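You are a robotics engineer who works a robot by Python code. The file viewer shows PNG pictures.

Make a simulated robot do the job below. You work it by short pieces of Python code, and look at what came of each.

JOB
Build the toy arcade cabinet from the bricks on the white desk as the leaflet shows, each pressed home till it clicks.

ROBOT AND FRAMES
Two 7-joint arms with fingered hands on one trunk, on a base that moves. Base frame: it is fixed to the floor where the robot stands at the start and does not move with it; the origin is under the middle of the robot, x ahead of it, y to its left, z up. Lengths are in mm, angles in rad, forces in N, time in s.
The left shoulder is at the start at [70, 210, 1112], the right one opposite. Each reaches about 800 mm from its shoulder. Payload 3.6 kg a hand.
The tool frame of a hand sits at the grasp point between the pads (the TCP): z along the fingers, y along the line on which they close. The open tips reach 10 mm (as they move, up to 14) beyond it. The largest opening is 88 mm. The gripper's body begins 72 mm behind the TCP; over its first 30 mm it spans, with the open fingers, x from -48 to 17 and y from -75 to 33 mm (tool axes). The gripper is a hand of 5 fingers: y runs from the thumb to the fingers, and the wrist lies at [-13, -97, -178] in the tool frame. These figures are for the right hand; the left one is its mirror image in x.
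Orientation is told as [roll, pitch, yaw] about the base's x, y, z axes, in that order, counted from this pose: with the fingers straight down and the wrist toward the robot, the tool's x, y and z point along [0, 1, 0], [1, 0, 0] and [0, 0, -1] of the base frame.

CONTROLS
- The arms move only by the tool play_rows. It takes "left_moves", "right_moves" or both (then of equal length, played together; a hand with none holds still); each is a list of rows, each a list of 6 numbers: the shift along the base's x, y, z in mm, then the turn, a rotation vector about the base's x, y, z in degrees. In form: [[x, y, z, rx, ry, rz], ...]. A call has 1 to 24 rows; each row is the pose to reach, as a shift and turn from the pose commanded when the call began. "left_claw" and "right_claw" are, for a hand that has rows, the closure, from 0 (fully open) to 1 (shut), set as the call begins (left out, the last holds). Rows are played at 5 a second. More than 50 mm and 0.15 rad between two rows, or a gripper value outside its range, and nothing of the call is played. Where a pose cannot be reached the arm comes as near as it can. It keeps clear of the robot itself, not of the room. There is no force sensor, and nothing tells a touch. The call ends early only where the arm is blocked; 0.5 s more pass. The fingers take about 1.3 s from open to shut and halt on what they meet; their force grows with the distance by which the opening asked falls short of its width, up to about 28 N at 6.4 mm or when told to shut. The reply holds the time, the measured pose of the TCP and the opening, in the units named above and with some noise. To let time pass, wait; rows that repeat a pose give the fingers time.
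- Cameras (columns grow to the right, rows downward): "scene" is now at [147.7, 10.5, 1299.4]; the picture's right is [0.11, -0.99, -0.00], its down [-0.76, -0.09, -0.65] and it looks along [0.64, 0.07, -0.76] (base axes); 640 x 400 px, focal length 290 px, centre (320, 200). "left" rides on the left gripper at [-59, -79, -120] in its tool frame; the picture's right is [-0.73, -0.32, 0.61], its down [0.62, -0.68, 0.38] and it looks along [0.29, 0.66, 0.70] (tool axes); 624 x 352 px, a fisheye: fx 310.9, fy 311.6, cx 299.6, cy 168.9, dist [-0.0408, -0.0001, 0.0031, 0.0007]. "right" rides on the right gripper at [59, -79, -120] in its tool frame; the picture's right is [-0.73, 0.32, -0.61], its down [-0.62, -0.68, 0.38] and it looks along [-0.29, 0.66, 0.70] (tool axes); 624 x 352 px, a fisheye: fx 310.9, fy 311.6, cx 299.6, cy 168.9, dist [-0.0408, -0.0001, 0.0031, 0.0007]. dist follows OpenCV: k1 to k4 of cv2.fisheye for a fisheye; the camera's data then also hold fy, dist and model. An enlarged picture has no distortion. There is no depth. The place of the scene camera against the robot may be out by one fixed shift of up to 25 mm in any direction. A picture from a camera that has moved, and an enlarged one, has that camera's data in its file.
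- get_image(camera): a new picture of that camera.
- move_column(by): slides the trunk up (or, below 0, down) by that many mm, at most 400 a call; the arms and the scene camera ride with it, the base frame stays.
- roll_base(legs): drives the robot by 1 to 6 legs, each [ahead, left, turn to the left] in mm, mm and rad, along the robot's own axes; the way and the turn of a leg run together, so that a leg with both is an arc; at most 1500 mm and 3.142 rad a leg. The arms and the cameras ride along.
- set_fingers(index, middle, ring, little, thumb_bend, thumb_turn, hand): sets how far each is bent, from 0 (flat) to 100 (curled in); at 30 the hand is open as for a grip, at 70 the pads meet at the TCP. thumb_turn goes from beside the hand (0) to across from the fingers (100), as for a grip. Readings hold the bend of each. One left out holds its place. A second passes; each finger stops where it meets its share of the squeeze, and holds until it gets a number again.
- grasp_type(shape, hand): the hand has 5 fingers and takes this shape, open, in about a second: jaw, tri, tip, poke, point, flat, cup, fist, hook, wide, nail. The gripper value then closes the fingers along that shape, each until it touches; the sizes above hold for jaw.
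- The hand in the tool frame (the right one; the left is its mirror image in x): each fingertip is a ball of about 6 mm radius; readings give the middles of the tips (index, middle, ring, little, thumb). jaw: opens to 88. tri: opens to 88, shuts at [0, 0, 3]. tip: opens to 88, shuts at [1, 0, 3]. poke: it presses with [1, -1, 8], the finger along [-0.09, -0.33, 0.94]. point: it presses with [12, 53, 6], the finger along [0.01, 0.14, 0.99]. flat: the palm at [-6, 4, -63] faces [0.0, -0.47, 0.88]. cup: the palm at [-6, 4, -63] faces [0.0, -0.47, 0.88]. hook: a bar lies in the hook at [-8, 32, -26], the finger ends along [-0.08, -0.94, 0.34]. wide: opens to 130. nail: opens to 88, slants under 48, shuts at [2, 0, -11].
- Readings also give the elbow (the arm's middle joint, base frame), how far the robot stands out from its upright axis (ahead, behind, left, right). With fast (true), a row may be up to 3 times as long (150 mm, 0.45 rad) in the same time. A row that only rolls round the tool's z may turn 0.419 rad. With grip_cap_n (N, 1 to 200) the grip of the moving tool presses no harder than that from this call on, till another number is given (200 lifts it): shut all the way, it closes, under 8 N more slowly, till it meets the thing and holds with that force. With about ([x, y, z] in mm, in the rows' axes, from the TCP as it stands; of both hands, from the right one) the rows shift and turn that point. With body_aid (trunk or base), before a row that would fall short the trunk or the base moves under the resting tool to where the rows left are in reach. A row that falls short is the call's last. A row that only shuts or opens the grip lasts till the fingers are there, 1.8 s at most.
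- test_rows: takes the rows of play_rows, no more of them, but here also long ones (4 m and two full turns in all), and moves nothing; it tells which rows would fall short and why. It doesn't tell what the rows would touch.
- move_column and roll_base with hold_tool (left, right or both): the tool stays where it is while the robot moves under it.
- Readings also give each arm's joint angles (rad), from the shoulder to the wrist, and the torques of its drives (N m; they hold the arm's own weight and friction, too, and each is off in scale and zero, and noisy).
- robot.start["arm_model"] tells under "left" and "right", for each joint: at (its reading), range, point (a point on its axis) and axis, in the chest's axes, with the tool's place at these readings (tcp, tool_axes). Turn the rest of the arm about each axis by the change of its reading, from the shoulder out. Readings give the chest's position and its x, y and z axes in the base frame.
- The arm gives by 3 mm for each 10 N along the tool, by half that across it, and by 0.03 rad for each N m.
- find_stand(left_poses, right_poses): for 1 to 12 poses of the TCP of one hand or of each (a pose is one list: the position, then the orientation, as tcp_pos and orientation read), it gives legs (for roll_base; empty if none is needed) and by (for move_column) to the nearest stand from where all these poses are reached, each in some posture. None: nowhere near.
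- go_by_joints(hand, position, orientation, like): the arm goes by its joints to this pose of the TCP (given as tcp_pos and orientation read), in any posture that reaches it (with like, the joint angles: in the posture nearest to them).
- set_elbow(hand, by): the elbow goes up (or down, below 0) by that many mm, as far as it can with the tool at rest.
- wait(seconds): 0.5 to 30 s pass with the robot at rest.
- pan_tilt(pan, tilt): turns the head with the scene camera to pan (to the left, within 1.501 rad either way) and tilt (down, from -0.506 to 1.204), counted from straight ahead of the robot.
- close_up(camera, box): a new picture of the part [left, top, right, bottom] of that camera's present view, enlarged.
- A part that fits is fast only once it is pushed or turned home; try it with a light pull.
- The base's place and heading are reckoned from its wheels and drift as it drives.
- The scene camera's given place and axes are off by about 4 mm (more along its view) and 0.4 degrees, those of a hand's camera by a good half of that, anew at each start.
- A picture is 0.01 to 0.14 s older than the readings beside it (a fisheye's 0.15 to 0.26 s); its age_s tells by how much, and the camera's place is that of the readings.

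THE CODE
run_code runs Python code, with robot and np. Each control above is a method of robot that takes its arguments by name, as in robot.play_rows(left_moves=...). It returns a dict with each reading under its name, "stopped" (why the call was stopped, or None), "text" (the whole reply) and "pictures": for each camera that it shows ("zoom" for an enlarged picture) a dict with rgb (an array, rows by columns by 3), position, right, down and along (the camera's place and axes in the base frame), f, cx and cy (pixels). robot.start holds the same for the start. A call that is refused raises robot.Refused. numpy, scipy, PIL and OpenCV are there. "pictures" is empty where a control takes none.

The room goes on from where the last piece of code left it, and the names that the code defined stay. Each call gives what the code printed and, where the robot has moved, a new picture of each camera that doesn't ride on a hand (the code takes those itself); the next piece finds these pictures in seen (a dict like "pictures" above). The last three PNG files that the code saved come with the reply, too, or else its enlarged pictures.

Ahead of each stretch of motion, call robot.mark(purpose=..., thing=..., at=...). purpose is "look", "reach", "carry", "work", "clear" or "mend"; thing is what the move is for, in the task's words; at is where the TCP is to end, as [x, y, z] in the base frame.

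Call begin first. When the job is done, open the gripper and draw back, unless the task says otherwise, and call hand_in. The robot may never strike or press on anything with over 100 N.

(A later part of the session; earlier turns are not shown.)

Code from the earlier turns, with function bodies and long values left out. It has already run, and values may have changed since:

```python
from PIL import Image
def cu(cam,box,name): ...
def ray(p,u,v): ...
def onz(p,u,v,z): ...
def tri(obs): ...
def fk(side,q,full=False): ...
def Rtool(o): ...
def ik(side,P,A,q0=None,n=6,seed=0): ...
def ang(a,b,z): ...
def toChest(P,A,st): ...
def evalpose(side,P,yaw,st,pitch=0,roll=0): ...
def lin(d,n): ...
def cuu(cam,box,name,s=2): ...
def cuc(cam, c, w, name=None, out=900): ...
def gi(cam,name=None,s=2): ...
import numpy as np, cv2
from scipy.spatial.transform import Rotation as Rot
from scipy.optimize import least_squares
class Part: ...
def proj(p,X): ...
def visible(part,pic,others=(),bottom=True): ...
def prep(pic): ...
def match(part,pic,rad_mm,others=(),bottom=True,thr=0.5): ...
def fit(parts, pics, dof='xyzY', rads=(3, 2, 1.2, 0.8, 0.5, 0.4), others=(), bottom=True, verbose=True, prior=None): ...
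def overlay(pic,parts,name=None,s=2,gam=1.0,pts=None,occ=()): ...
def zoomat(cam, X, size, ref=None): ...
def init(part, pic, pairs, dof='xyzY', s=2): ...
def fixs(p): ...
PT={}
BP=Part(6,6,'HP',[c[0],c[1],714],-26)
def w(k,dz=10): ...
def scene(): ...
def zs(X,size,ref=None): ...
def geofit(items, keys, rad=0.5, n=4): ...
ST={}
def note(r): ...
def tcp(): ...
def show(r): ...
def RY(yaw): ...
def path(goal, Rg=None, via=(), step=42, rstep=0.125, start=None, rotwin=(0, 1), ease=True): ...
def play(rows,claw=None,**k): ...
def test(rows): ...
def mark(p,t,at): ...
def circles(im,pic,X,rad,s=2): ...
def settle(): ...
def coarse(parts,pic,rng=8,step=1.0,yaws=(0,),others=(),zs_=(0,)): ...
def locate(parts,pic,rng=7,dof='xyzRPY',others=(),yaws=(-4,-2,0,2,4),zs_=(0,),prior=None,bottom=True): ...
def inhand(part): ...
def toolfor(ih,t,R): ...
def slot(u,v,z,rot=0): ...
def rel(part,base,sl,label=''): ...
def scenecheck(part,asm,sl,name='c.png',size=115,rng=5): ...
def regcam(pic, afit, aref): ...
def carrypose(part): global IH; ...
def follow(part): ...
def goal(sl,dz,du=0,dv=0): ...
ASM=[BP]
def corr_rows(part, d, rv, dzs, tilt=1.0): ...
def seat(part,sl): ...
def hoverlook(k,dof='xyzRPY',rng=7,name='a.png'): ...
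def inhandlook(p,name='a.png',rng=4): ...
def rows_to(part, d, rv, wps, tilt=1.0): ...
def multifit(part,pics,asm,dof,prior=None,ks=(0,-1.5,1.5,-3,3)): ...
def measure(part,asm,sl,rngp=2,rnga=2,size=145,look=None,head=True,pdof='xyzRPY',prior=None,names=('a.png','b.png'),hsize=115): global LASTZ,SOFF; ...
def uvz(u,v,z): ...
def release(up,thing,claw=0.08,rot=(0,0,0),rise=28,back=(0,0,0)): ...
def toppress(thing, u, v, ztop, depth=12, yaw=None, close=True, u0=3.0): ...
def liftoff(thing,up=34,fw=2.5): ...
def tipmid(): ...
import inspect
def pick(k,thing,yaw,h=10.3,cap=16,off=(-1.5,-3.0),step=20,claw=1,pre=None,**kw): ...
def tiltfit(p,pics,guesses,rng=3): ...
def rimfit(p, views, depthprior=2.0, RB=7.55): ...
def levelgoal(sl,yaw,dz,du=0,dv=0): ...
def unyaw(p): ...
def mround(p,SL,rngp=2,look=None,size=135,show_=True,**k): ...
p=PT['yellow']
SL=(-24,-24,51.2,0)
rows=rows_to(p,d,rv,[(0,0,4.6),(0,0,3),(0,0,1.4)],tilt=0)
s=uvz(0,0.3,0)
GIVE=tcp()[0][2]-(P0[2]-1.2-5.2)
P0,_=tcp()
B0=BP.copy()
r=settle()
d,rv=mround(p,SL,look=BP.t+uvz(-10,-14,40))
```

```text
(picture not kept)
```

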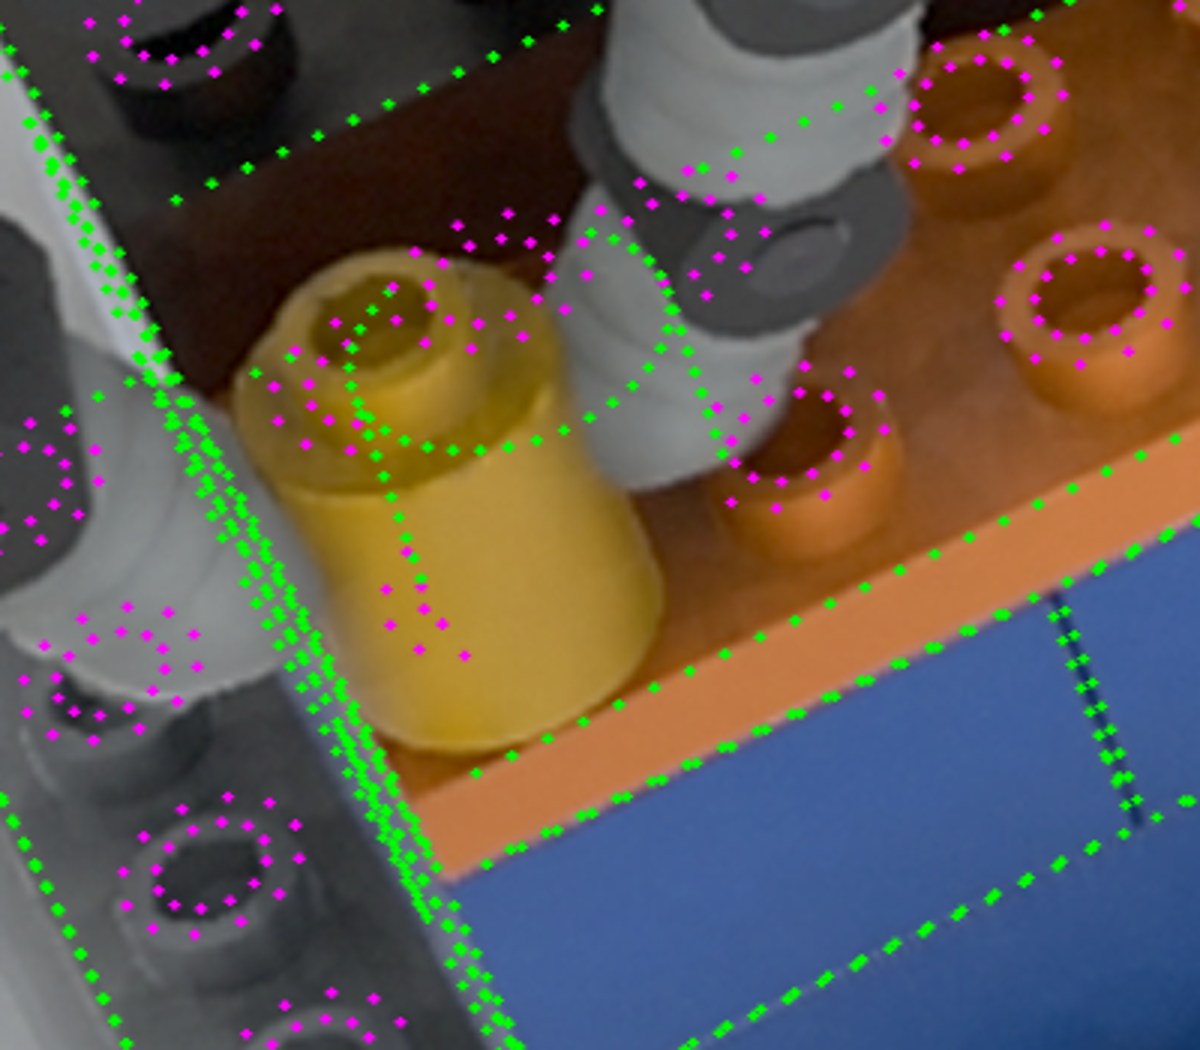

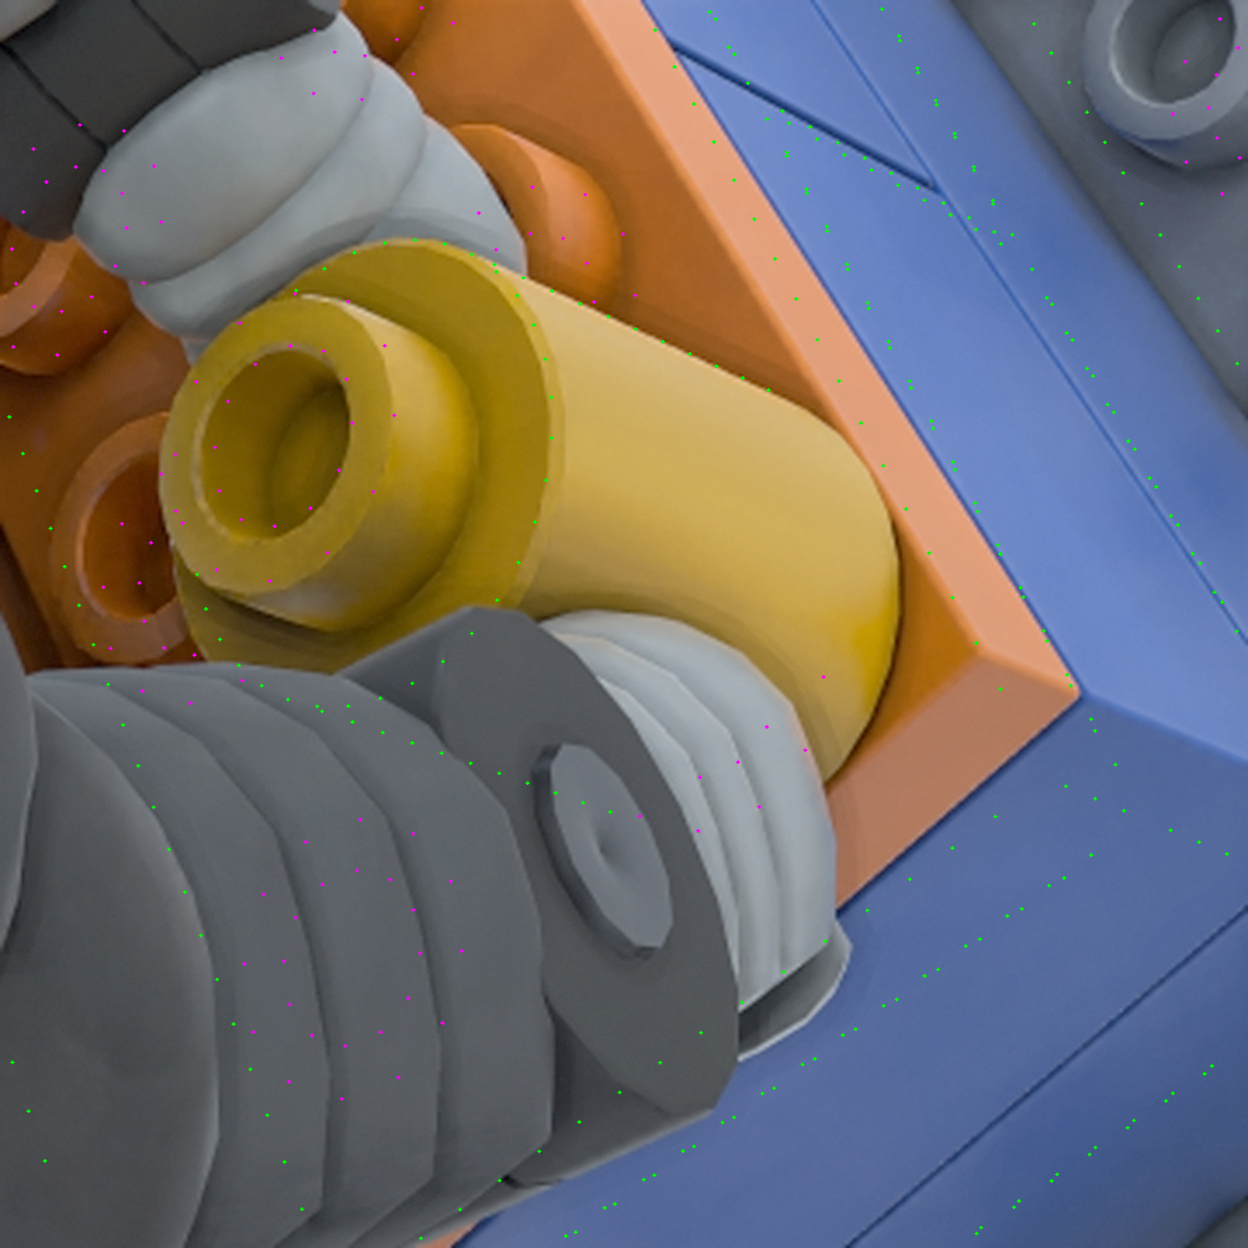

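```python
def setasm(t,R):
    # put the whole model at this pose of the base plate
    t0,R0=BP.t.copy(),BP.R.copy();Q=R@R0.T
    for q in ASM: q.t=Q@(q.t-t0)+t;q.R=Q@q.R
setasm(B0.t.copy(),B0.R.copy());p.t,p.R=slot(*SL)
H=gi('left');zh=zoomat('left',BP.t+uvz(-10,-14,40),135,H)
best=None
for yw in (0,2,4,6,8):
    a2=[q.copy() for q in ASM+[p]];c=p.t.copy();Q=Rot.from_euler('z',yw,degrees=True).as_matrix()
    for q in a2: q.t=Q@(q.t-c)+c+[0.8,0,1];q.R=Q@q.R
    coarse(a2,zh,2,1.0,(0,));fit(a2,[zh],'xyzRPY',rads=(2,1.5,1.0),verbose=False);s=fit(a2,[zh],'xyzRPY',rads=(0.7,0.5,0.3),verbose=False)
    if best is None or s['inl']>best[0]: best=(s['inl'],a2)
print(best[0],best[1][0]);setasm(best[1][0].t.copy(),best[1][0].R.copy());p.t,p.R=slot(*SL)
d,rv=mround(p,SL,look=BP.t+uvz(-10,-14,40))
```

```text
0.6923558897243107 pos [822.52 -12.35 716.77] yaw,pitch,roll [-21.37   0.19  -1.06]
fit pos [822.54 -12.34 716.79] yaw,pitch,roll [-21.37   0.17  -1.05] inl 0.69 med 0.082 N 1499 sd [0.06 0.03 0.09 0.04 0.06 0.04]
head inl 0.66 [ 2.3 -1.2 -3.2]
joint pos [791.79 -25.41 768.63] yaw,pitch,roll [-21.37   0.06  -1.83] inl 0.80 med 0.081
=> off u,v,z [-0.02 -0.32  0.13] rot about u,v,z [-0.78 -0.11 -0.  ]
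 off u,v,z [-0.02 -0.32  0.13] rot about u,v,z [-0.78 -0.11  0.  ]
at 227 s; pictures: c.png, a.png, b.png
```

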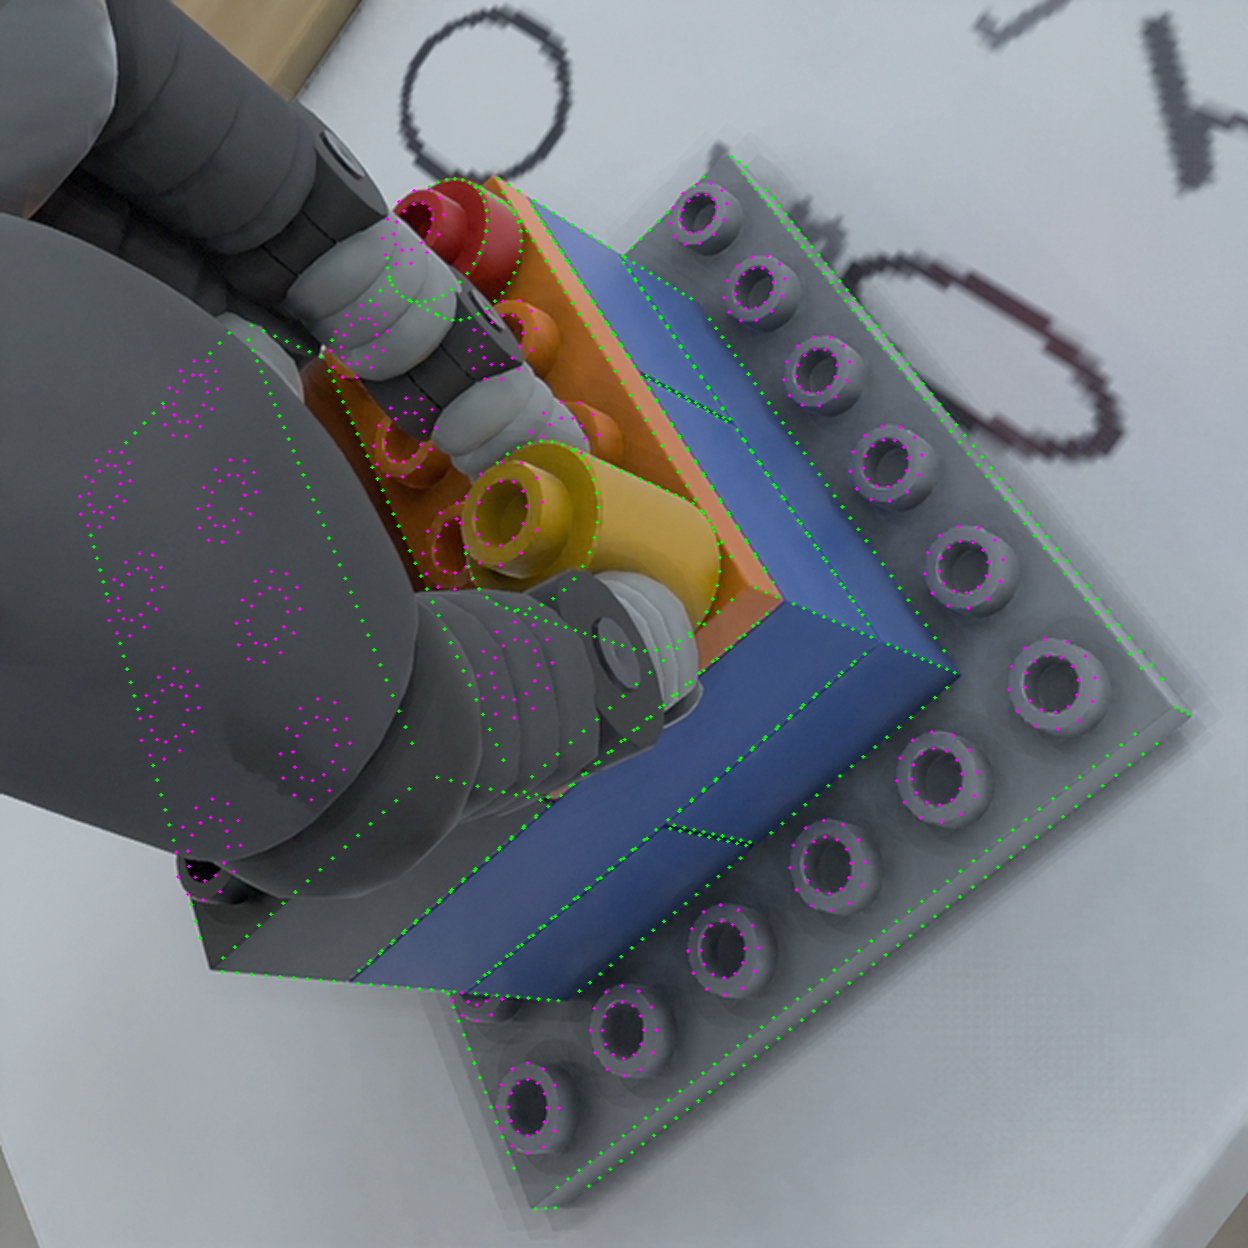

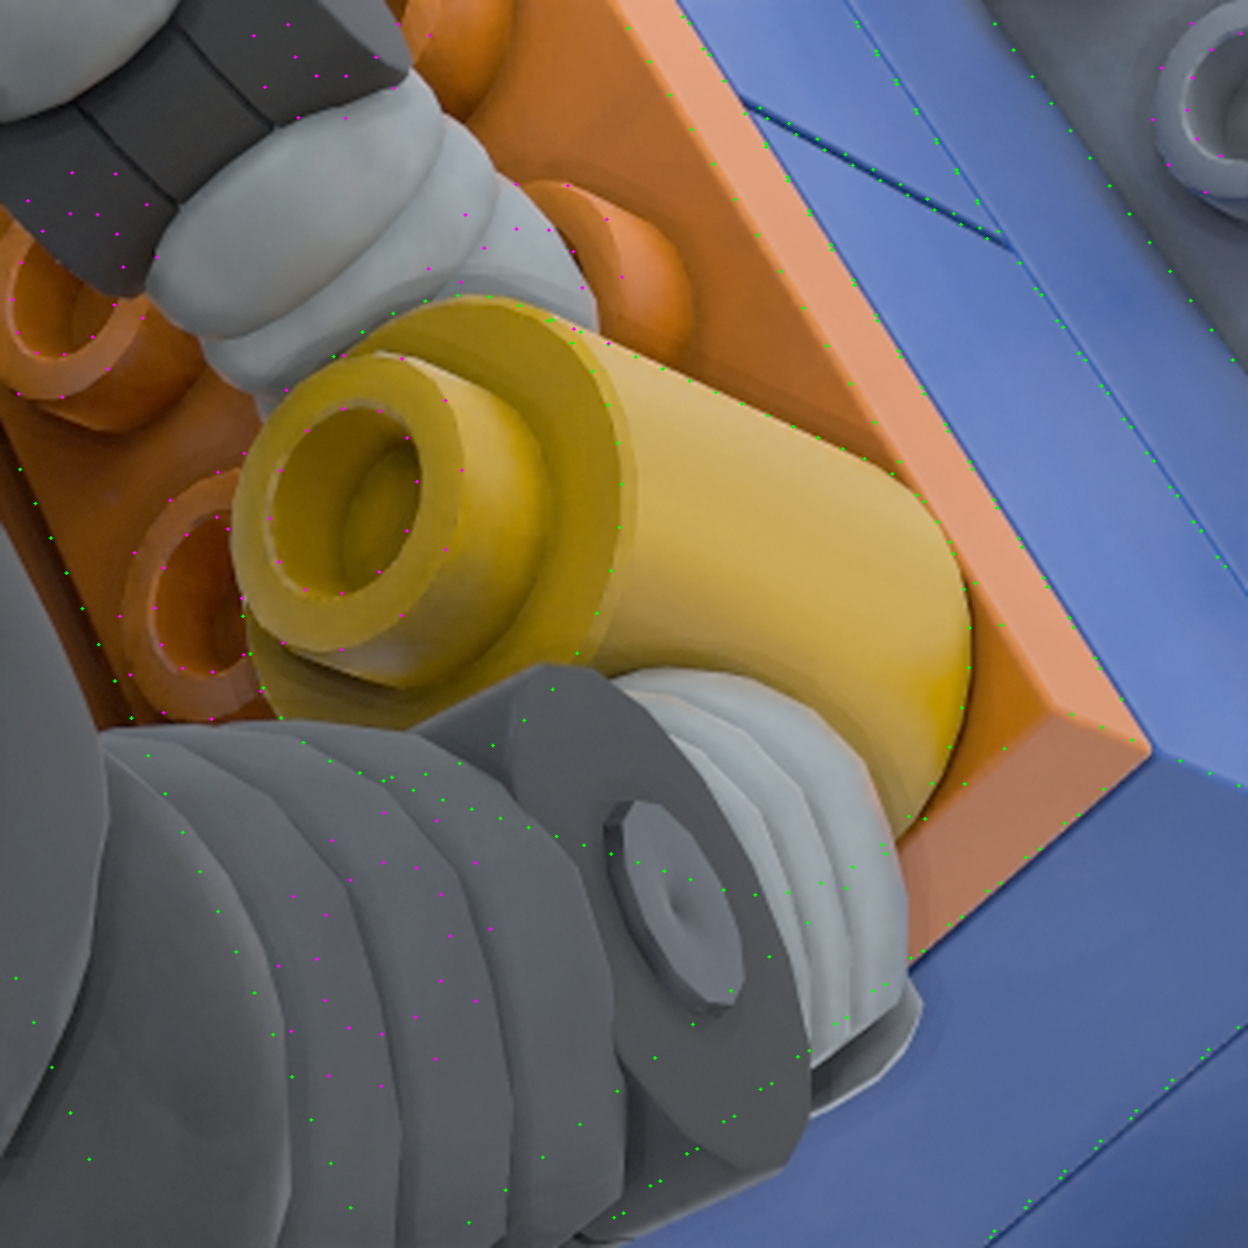

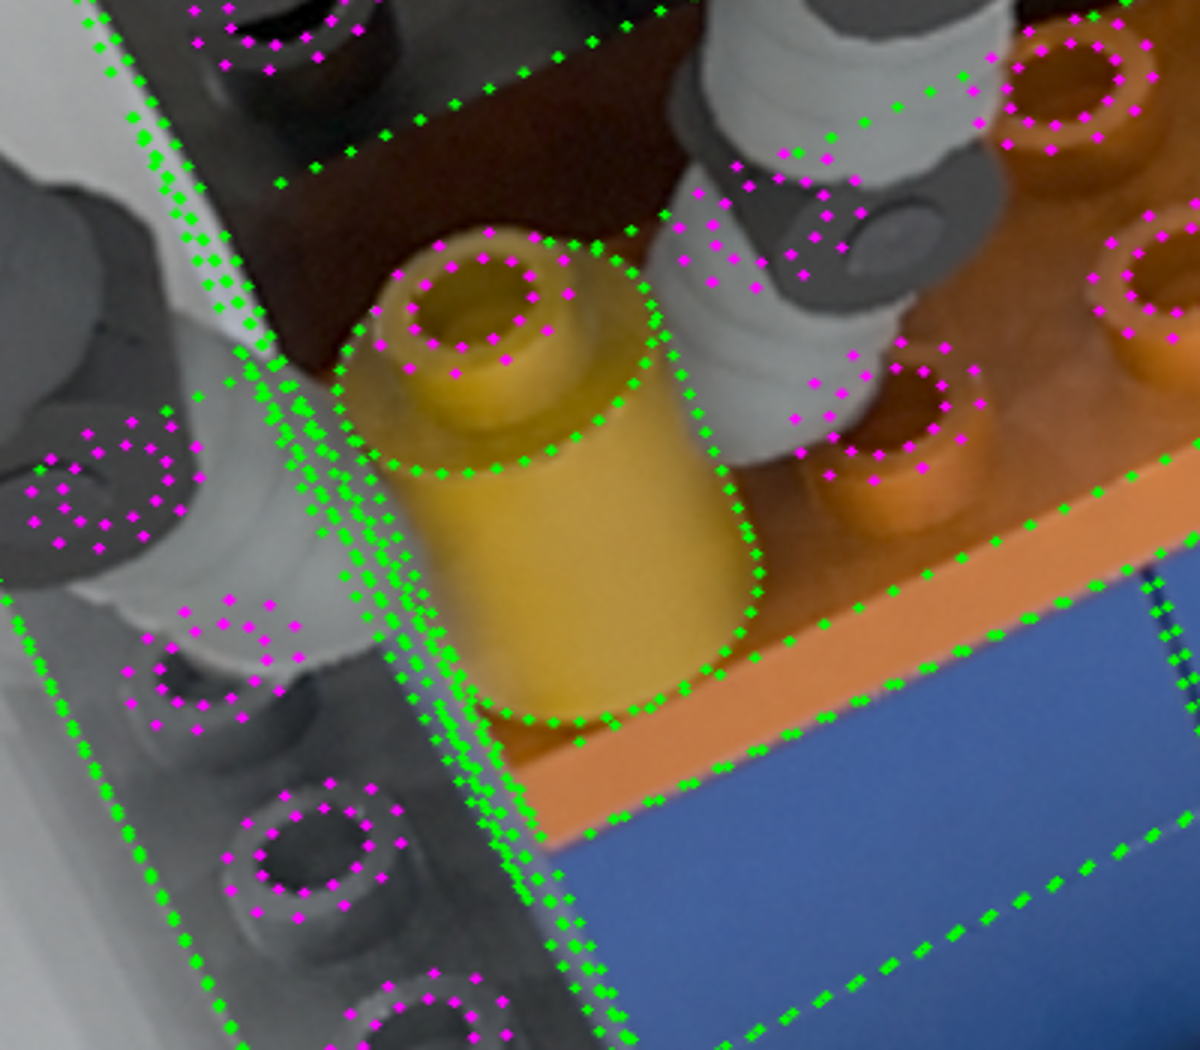

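```python
seat(p,SL)
P,A=tcp();mark('clear','yellow round brick',P+[0,0,34])
r=play([[0,0,-2.4,0,0,0]])
r=play([[0,0,z,0,0,0] for z in (0,0.5,4,16,29,38)],claw=0.6)
H=gi('left');zh=zoomat('left',BP.t+uvz(-5,-8,40),145,H);locate(ASM,zh,rng=3,yaws=(-2,-1,0,1));overlay(zh,ASM,'a.png',gam=0.7)
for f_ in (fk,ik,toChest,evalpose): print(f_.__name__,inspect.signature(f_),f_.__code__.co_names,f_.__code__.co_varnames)
print(robot.start['arm_model']['left'])
t=robot.test_rows(left_moves=[[0,0,10,0,0,0]]);print({k:v for k,v in t.items() if k!='pictures'})
```

```text
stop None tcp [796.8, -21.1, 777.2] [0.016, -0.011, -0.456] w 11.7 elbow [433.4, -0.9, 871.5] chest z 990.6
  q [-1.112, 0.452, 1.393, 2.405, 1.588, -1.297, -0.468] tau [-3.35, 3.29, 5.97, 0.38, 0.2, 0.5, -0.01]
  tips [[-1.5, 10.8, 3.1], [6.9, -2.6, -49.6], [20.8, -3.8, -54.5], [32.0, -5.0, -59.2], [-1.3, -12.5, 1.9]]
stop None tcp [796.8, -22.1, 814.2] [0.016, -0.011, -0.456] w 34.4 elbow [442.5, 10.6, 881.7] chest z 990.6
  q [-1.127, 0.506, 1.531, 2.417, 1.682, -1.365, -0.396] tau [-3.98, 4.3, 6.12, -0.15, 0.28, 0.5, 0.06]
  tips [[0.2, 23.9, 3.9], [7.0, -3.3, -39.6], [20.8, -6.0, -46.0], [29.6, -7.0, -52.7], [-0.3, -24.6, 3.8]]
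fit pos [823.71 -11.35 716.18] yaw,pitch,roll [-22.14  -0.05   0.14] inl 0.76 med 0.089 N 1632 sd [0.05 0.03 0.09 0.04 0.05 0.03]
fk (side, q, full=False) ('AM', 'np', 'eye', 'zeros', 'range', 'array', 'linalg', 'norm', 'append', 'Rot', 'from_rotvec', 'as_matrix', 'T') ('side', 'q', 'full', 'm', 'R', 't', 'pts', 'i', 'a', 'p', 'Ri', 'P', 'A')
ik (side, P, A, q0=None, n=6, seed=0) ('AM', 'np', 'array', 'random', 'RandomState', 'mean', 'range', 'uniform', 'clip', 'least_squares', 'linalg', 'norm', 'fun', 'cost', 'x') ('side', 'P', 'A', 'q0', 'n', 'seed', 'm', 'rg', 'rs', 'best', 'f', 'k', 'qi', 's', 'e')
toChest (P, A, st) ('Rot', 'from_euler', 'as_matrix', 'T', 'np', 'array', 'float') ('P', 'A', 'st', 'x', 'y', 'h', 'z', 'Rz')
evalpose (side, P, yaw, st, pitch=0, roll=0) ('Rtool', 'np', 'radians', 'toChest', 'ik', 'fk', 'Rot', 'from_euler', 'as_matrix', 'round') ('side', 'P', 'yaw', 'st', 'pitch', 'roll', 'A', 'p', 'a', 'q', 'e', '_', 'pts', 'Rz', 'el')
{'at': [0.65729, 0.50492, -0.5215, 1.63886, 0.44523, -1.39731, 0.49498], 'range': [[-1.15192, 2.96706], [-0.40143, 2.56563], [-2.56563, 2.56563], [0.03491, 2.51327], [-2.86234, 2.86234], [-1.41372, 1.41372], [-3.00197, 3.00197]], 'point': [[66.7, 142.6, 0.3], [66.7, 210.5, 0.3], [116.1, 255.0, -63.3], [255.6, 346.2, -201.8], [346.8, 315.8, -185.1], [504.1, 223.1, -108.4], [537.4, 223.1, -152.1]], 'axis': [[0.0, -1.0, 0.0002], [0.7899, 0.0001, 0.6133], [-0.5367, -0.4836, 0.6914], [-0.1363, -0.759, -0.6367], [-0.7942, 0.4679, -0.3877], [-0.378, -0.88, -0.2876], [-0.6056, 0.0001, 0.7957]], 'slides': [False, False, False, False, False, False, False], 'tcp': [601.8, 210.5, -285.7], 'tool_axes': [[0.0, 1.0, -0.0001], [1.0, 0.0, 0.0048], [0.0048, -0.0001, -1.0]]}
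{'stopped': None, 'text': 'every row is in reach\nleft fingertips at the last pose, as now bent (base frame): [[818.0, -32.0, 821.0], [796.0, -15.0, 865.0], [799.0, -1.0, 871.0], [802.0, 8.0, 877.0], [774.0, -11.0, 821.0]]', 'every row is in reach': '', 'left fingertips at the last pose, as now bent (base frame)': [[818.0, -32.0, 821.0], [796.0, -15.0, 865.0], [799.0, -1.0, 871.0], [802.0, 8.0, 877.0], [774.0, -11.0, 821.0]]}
at 230 s; pictures: scene, a.png
```

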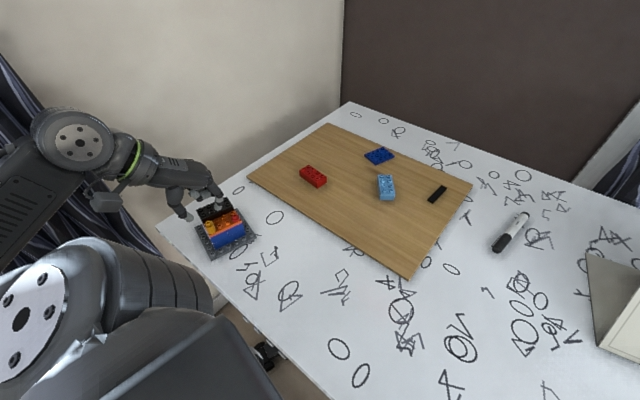

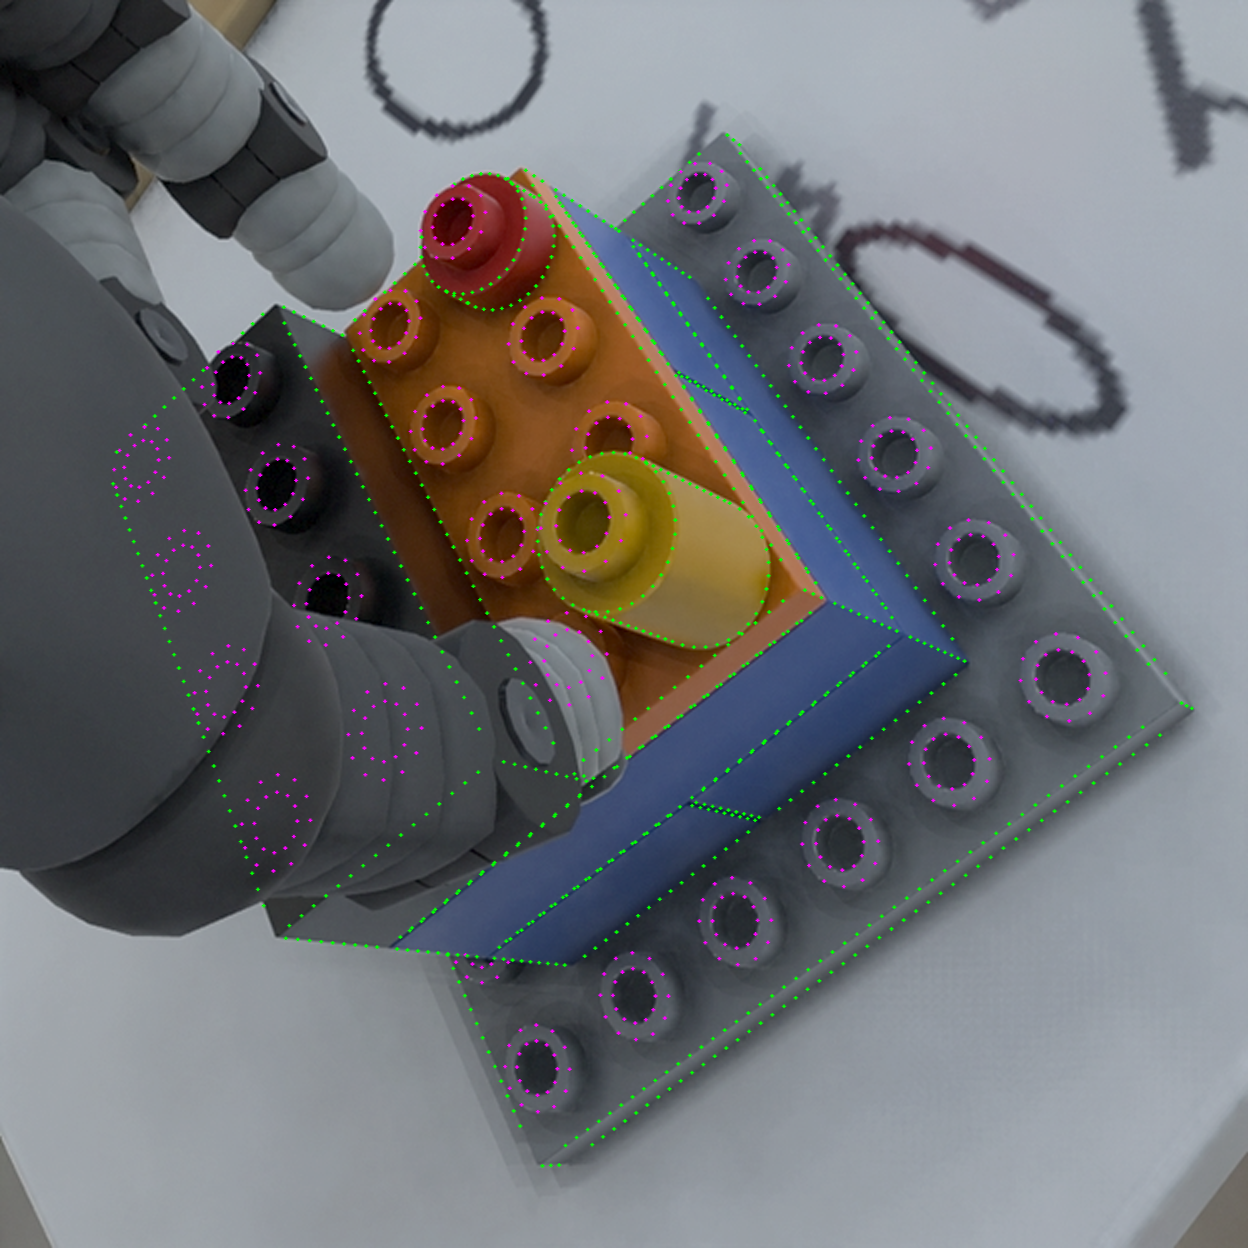

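```python
print(ST['chest position'],ST['robot x, y, heading'])
CP=np.array(ST['chest position']);CR=np.array(ST['chest axes']).T
o=fk('left',np.array(ST['left_joint angles']),True);print(len(o),(CR@o[0]+CP).round(1),[(CR@x+CP).round(0) for x in o[2]])
RG=np.array(robot.start['arm_model']['left']['range'])
def swivel(P,A,dz=0,zs=(780,820,860,900,940,980,1020,1060,1100,1140)):
    Pc=CR.T@(np.array(P,float)-CP-[0,0,dz]);Ac=CR.T@A;out=[]
    for ez in zs:
        best=None
        for q0 in ([0.7,1.2,-0.5,1.4,1.5,-1.1,-0.4],[0.9,2.2,-1.4,2.0,2.3,-0.6,-0.9],[0.3,0.6,0,1.6,0.6,-1.2,0.6],[-1.0,0.5,1.4,2.3,1.6,-1.3,-0.4]):
            def f(q):
                a,b,pts=fk('left',q,True);return np.r_[a-Pc,200*Rot.from_matrix(b@Ac.T).as_rotvec(),0.3*((CR@pts[3]+CP)[2]+dz-ez)]
            s=least_squares(f,np.clip(q0,RG[:,0]+.03,RG[:,1]-.03),bounds=(RG[:,0]+.02,RG[:,1]-.02),max_nfev=40)
            if best is None or s.cost<best.cost: best=s
            if s.cost<0.1: break
        if best.cost<1:
            e=CR@fk('left',best.x,True)[2][3]+CP+[0,0,dz];out.append((e.round(0),best.x.round(2)))
    for e,q in out: print('   ',e,q)
for nm,P_,y_ in (('lblue',[1108,-230,735],30.6),('lblue hover',[1108,-230,782],30.6),('stack',[830,3,805],-22)):
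    print(nm);swivel(P_,RY(y_))
```

```text
[490.2, -402.1, 990.6] [492.6, -402.0, -0.274]
3 [793.6 -21.5 815.6] [array([ 593., -283.,  991.]), array([ 612., -218.,  991.]), array([ 554., -155.,  956.]), array([439.,  12., 880.]), array([527.,  38., 914.]), array([709.,  31., 992.]), array([739.,  17., 949.])]
lblue
    [ 864.  -44. 1020.] [ 1.79  0.96 -2.12  1.8   0.94 -1.29  1.84]
    [ 870.  -64. 1060.] [ 1.99  0.85 -2.41  1.8   1.03 -1.15  1.94]
    [ 873.  -97. 1100.] [-1.    2.44  0.47  1.8   1.13 -0.98  2.04]
lblue hover
    [ 858.  -45. 1060.] [ 2.01  0.93 -2.25  1.83  1.07 -1.29  1.81]
    [ 858.  -68. 1100.] [ 2.18  0.81 -2.52  1.83  1.17 -1.13  1.89]
    [ 856. -104. 1140.] [-0.84  2.5   0.38  1.83  1.27 -0.94  1.97]
stack
    [465.  37. 900.] [ 1.96  2.51 -1.68  2.29  1.62 -1.26 -0.33]
    [456.  43. 940.] [ 1.78  2.49 -1.64  2.29  1.69 -1.11 -0.34]
    [452.  46. 980.] [ 1.61  2.49 -1.61  2.29  1.76 -0.97 -0.37]
    [ 455.   46. 1020.] [ 1.44  2.48 -1.57  2.29  1.84 -0.83 -0.41]
    [ 463.   43. 1060.] [ 1.26  2.49 -1.54  2.29  1.94 -0.69 -0.48]
    [ 477.   37. 1100.] [ 1.08  2.49 -1.5   2.29  2.1  -0.55 -0.59]
    [ 499.   27. 1140.] [ 0.88  2.51 -1.46  2.29  2.36 -0.42 -0.81]
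at 230 s; pictures: none, as the robot has not moved
```

```python
def lowelbow(P,A,q0=None,dz=0):
    Pc=CR.T@(np.array(P,float)-CP-[0,0,dz]);Ac=CR.T@A;best=None
    for q_ in ([q0] if q0 is not None else [])+[[0.7,1.2,-0.5,1.4,1.5,-1.1,-0.4],[-1.0,0.5,1.4,2.3,1.6,-1.3,-0.4],[1.8,0.95,-2.1,1.8,0.94,-1.3,1.8]]:
        def f(q):
            a,b,pts=fk('left',q,True);return np.r_[a-Pc,200*Rot.from_matrix(b@Ac.T).as_rotvec(),0.02*((CR@pts[3]+CP)[2]+dz-700)]
        s=least_squares(f,np.clip(q_,RG[:,0]+.01,RG[:,1]-.01),bounds=(RG[:,0],RG[:,1]),max_nfev=60)
        if np.linalg.norm(s.fun[:6])<2 and (best is None or s.cost<best.cost): best=s
    if best is None: return None,None
    return (CR@fk('left',best.x,True)[2][3]+CP+[0,0,dz]).round(0),best.x
def elbowcheck(rows,every=1):
    P,A=tcp();q=np.array(ST['left_joint angles'])
    for w in rows[::every]:
        e,q2=lowelbow(P+w[:3],Rot.from_rotvec(np.radians(w[3:])).as_matrix()@A,q)
        if q2 is not None: q=q2
        print((P+w[:3]).round(0),'lowest elbow',e,None if q2 is None else q2.round(2))
p=PT['lblue'];yaw=30.6;A=RY(yaw);g=p.t-A@np.array([-1.5,-3,0])+[2,-3,0];g[2]=p.t[2]+58
rows=path(g,A,via=[[850,-35,838],[980,-120,838]],rotwin=(0.05,0.85))
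test(rows);elbowcheck(rows)
```

```text
left hand would fall short: row 8, 9 (row 8: joint 1, 6 at its end (1 is at the shoulder); short by 39.0 mm and 0.122 rad; another posture of the arm reaches the last pose; with body_aid the robot looks for a place from which the rows are in reach)
left fingertips at the last pose, as now bent (base frame): [[1129.0, -220.0, 778.0], [1103.0, -228.0, 822.0], [1093.0, -218.0, 828.0], [1087.0, -210.0, 834.0], [1088.0, -245.0, 779.0]]
[817. -26. 826.] lowest elbow [471.  29. 873.] [-1.05  0.61  1.51  2.4   1.64 -1.41 -0.3 ]
[843. -33. 837.] lowest elbow [497.  45. 877.] [-1.02  0.71  1.49  2.4   1.56 -1.41 -0.11]
[871. -44. 838.] lowest elbow [528.  56. 878.] [-0.97  0.8   1.41  2.41  1.43 -1.41  0.09]
[902. -62. 838.] lowest elbow [565.  69. 888.] [-0.93  0.93  1.31  2.42  1.28 -1.41  0.34]
[935. -85. 838.] lowest elbow [608.  80. 911.] [-0.91  1.1   1.19  2.41  1.15 -1.41  0.62]
[ 967. -110.  838.] lowest elbow [657.  84. 946.] [-0.92  1.3   1.12  2.37  1.06 -1.41  0.92]
[ 997. -133.  837.] lowest elbow [706.  75. 985.] [-1.1   1.51  1.2   2.3   1.01 -1.41  1.19]
[1026. -156.  830.] lowest elbow [ 752.   55. 1016.] [ 2.24  1.44 -2.22  2.21  1.   -1.41  1.43]
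[1052. -178.  819.] lowest elbow [ 793.   27. 1038.] [ 2.13  1.26 -2.19  2.1   1.01 -1.41  1.62]
[1075. -199.  806.] lowest elbow [ 8.240e+02 -1.000e+00  1.045e+03] [ 2.02  1.13 -2.15  1.99  1.03 -1.41  1.74]
[1094. -218.  793.] lowest elbow [ 844.  -20. 1033.] [ 1.89  1.06 -2.04  1.9   1.01 -1.41  1.74]
[1110. -233.  782.] lowest elbow [ 858.  -35. 1022.] [ 1.79  1.   -1.96  1.82  0.99 -1.41  1.73]
at 230 s; pictures: scene
```

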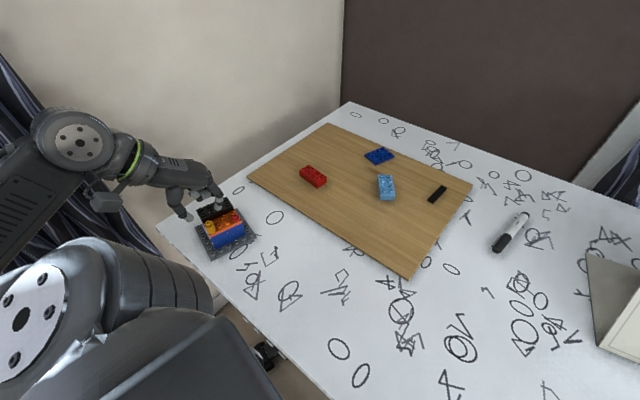

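```python
for via,rw in (([[850,-28,822],[990,-85,818]],(0.42,1.0)),([[850,-28,822],[1020,-80,818]],(0.5,1.0))):
    rows=path(g,A,via=via,rotwin=rw)
    if test(rows): elbowcheck(rows);break
```

```text
every row is in reach
left fingertips at the last pose, as now bent (base frame): [[1129.0, -220.0, 778.0], [1103.0, -228.0, 822.0], [1093.0, -218.0, 828.0], [1087.0, -210.0, 834.0], [1088.0, -245.0, 779.0]]
[812. -23. 817.] lowest elbow [464.  23. 867.] [-1.04  0.58  1.49  2.39  1.63 -1.41 -0.34]
[831. -25. 820.] lowest elbow [484.  34. 868.] [-1.02  0.64  1.46  2.37  1.6  -1.41 -0.29]
[851. -28. 822.] lowest elbow [506.  44. 868.] [-0.98  0.72  1.41  2.34  1.56 -1.41 -0.25]
[874. -33. 822.] lowest elbow [531.  52. 866.] [-0.92  0.79  1.35  2.31  1.52 -1.41 -0.2 ]
[899. -40. 821.] lowest elbow [558.  58. 865.] [-0.84  0.86  1.26  2.27  1.47 -1.41 -0.16]
[924. -50. 821.] lowest elbow [586.  62. 864.] [-0.75  0.93  1.15  2.23  1.41 -1.41 -0.11]
[950. -62. 820.] lowest elbow [615.  63. 863.] [-0.63  0.99  1.02  2.18  1.36 -1.41 -0.07]
[974. -75. 819.] lowest elbow [641.  61. 863.] [-0.5   1.04  0.87  2.16  1.26 -1.41  0.07]
[996. -89. 818.] lowest elbow [665.  60. 868.] [-0.37  1.09  0.71  2.16  1.14 -1.41  0.26]
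[1016. -105.  815.] lowest elbow [689.  58. 878.] [-0.24  1.16  0.52  2.14  1.04 -1.41  0.46]
[1035. -123.  812.] lowest elbow [715.  56. 895.] [-0.04  1.23  0.25  2.12  0.95 -1.41  0.68]
[1053. -142.  807.] lowest elbow [742.  51. 917.] [ 0.29  1.3  -0.16  2.09  0.9  -1.41  0.9 ]
[1068. -162.  802.] lowest elbow [770.  42. 943.] [ 0.81  1.33 -0.76  2.04  0.87 -1.41  1.11]
[1082. -181.  796.] lowest elbow [798.  27. 969.] [ 1.31  1.28 -1.33  1.99  0.88 -1.41  1.32]
[1093. -200.  791.] lowest elbow [822.   7. 991.] [ 1.59  1.19 -1.67  1.94  0.9  -1.41  1.49]
[1102. -218.  786.] lowest elbow [ 843.  -14. 1009.] [ 1.73  1.09 -1.85  1.88  0.94 -1.41  1.63]
[1110. -233.  782.] lowest elbow [ 858.  -35. 1022.] [ 1.79  1.   -1.96  1.82  0.99 -1.41  1.73]
at 230 s; pictures: scene
```

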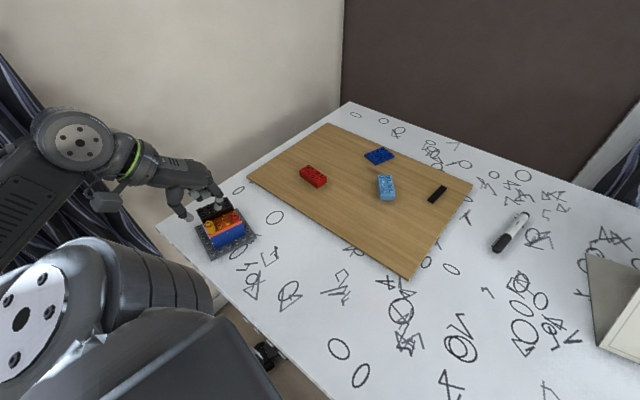

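```python
mark('reach','light-blue brick',g)
r=play(rows,claw=0.0)
r=note(robot.grasp_type(shape='tri',hand='left'));show(r)
hoverlook('lblue');H=gi('left','c.png')
zc=zs(BP.t+[0,0,40],130);Image.fromarray(zc['rgb']).resize((1280,800)).save('b.png')
```

```text
stop None tcp [1108.9, -232.8, 782.7] [0.002, 0.005, 0.537] w 82.8 elbow [860.7, -67.4, 1101.4] chest z 990.2
  q [-0.953, 2.33, 0.623, 1.84, 1.176, -1.141, 1.895] tau [12.86, 2.93, 6.9, -2.44, -0.44, 0.08, 0.0]
  tips [[0.3, 49.4, 2.4], [7.0, -3.3, -39.6], [20.8, -6.0, -46.0], [29.6, -7.0, -52.7], [0.6, -49.7, 1.1]]
stop None tcp [1110.3, -233.4, 781.6] [0.002, 0.003, 0.537] w 79.1 elbow [860.7, -67.4, 1101.4] chest z 990.2
  q [-0.953, 2.328, 0.621, 1.84, 1.173, -1.141, 1.895] tau [13.54, 3.21, 6.48, -2.13, -0.45, -0.08, 0.09]
  tips [[-7.0, 49.8, 2.1], [7.9, 46.0, 2.5], [20.8, -6.0, -46.0], [29.6, -7.0, -52.7], [0.6, -49.7, 1.1]]
fit pos [1109.93 -237.89  724.05] yaw,pitch,roll [30.7   0.07  0.17] inl 0.95 med 0.030 N 363 sd [0.05 0.1  0.18 0.18 0.17 0.09]
at 238 s; pictures: scene, a.png, c.png, b.png
```

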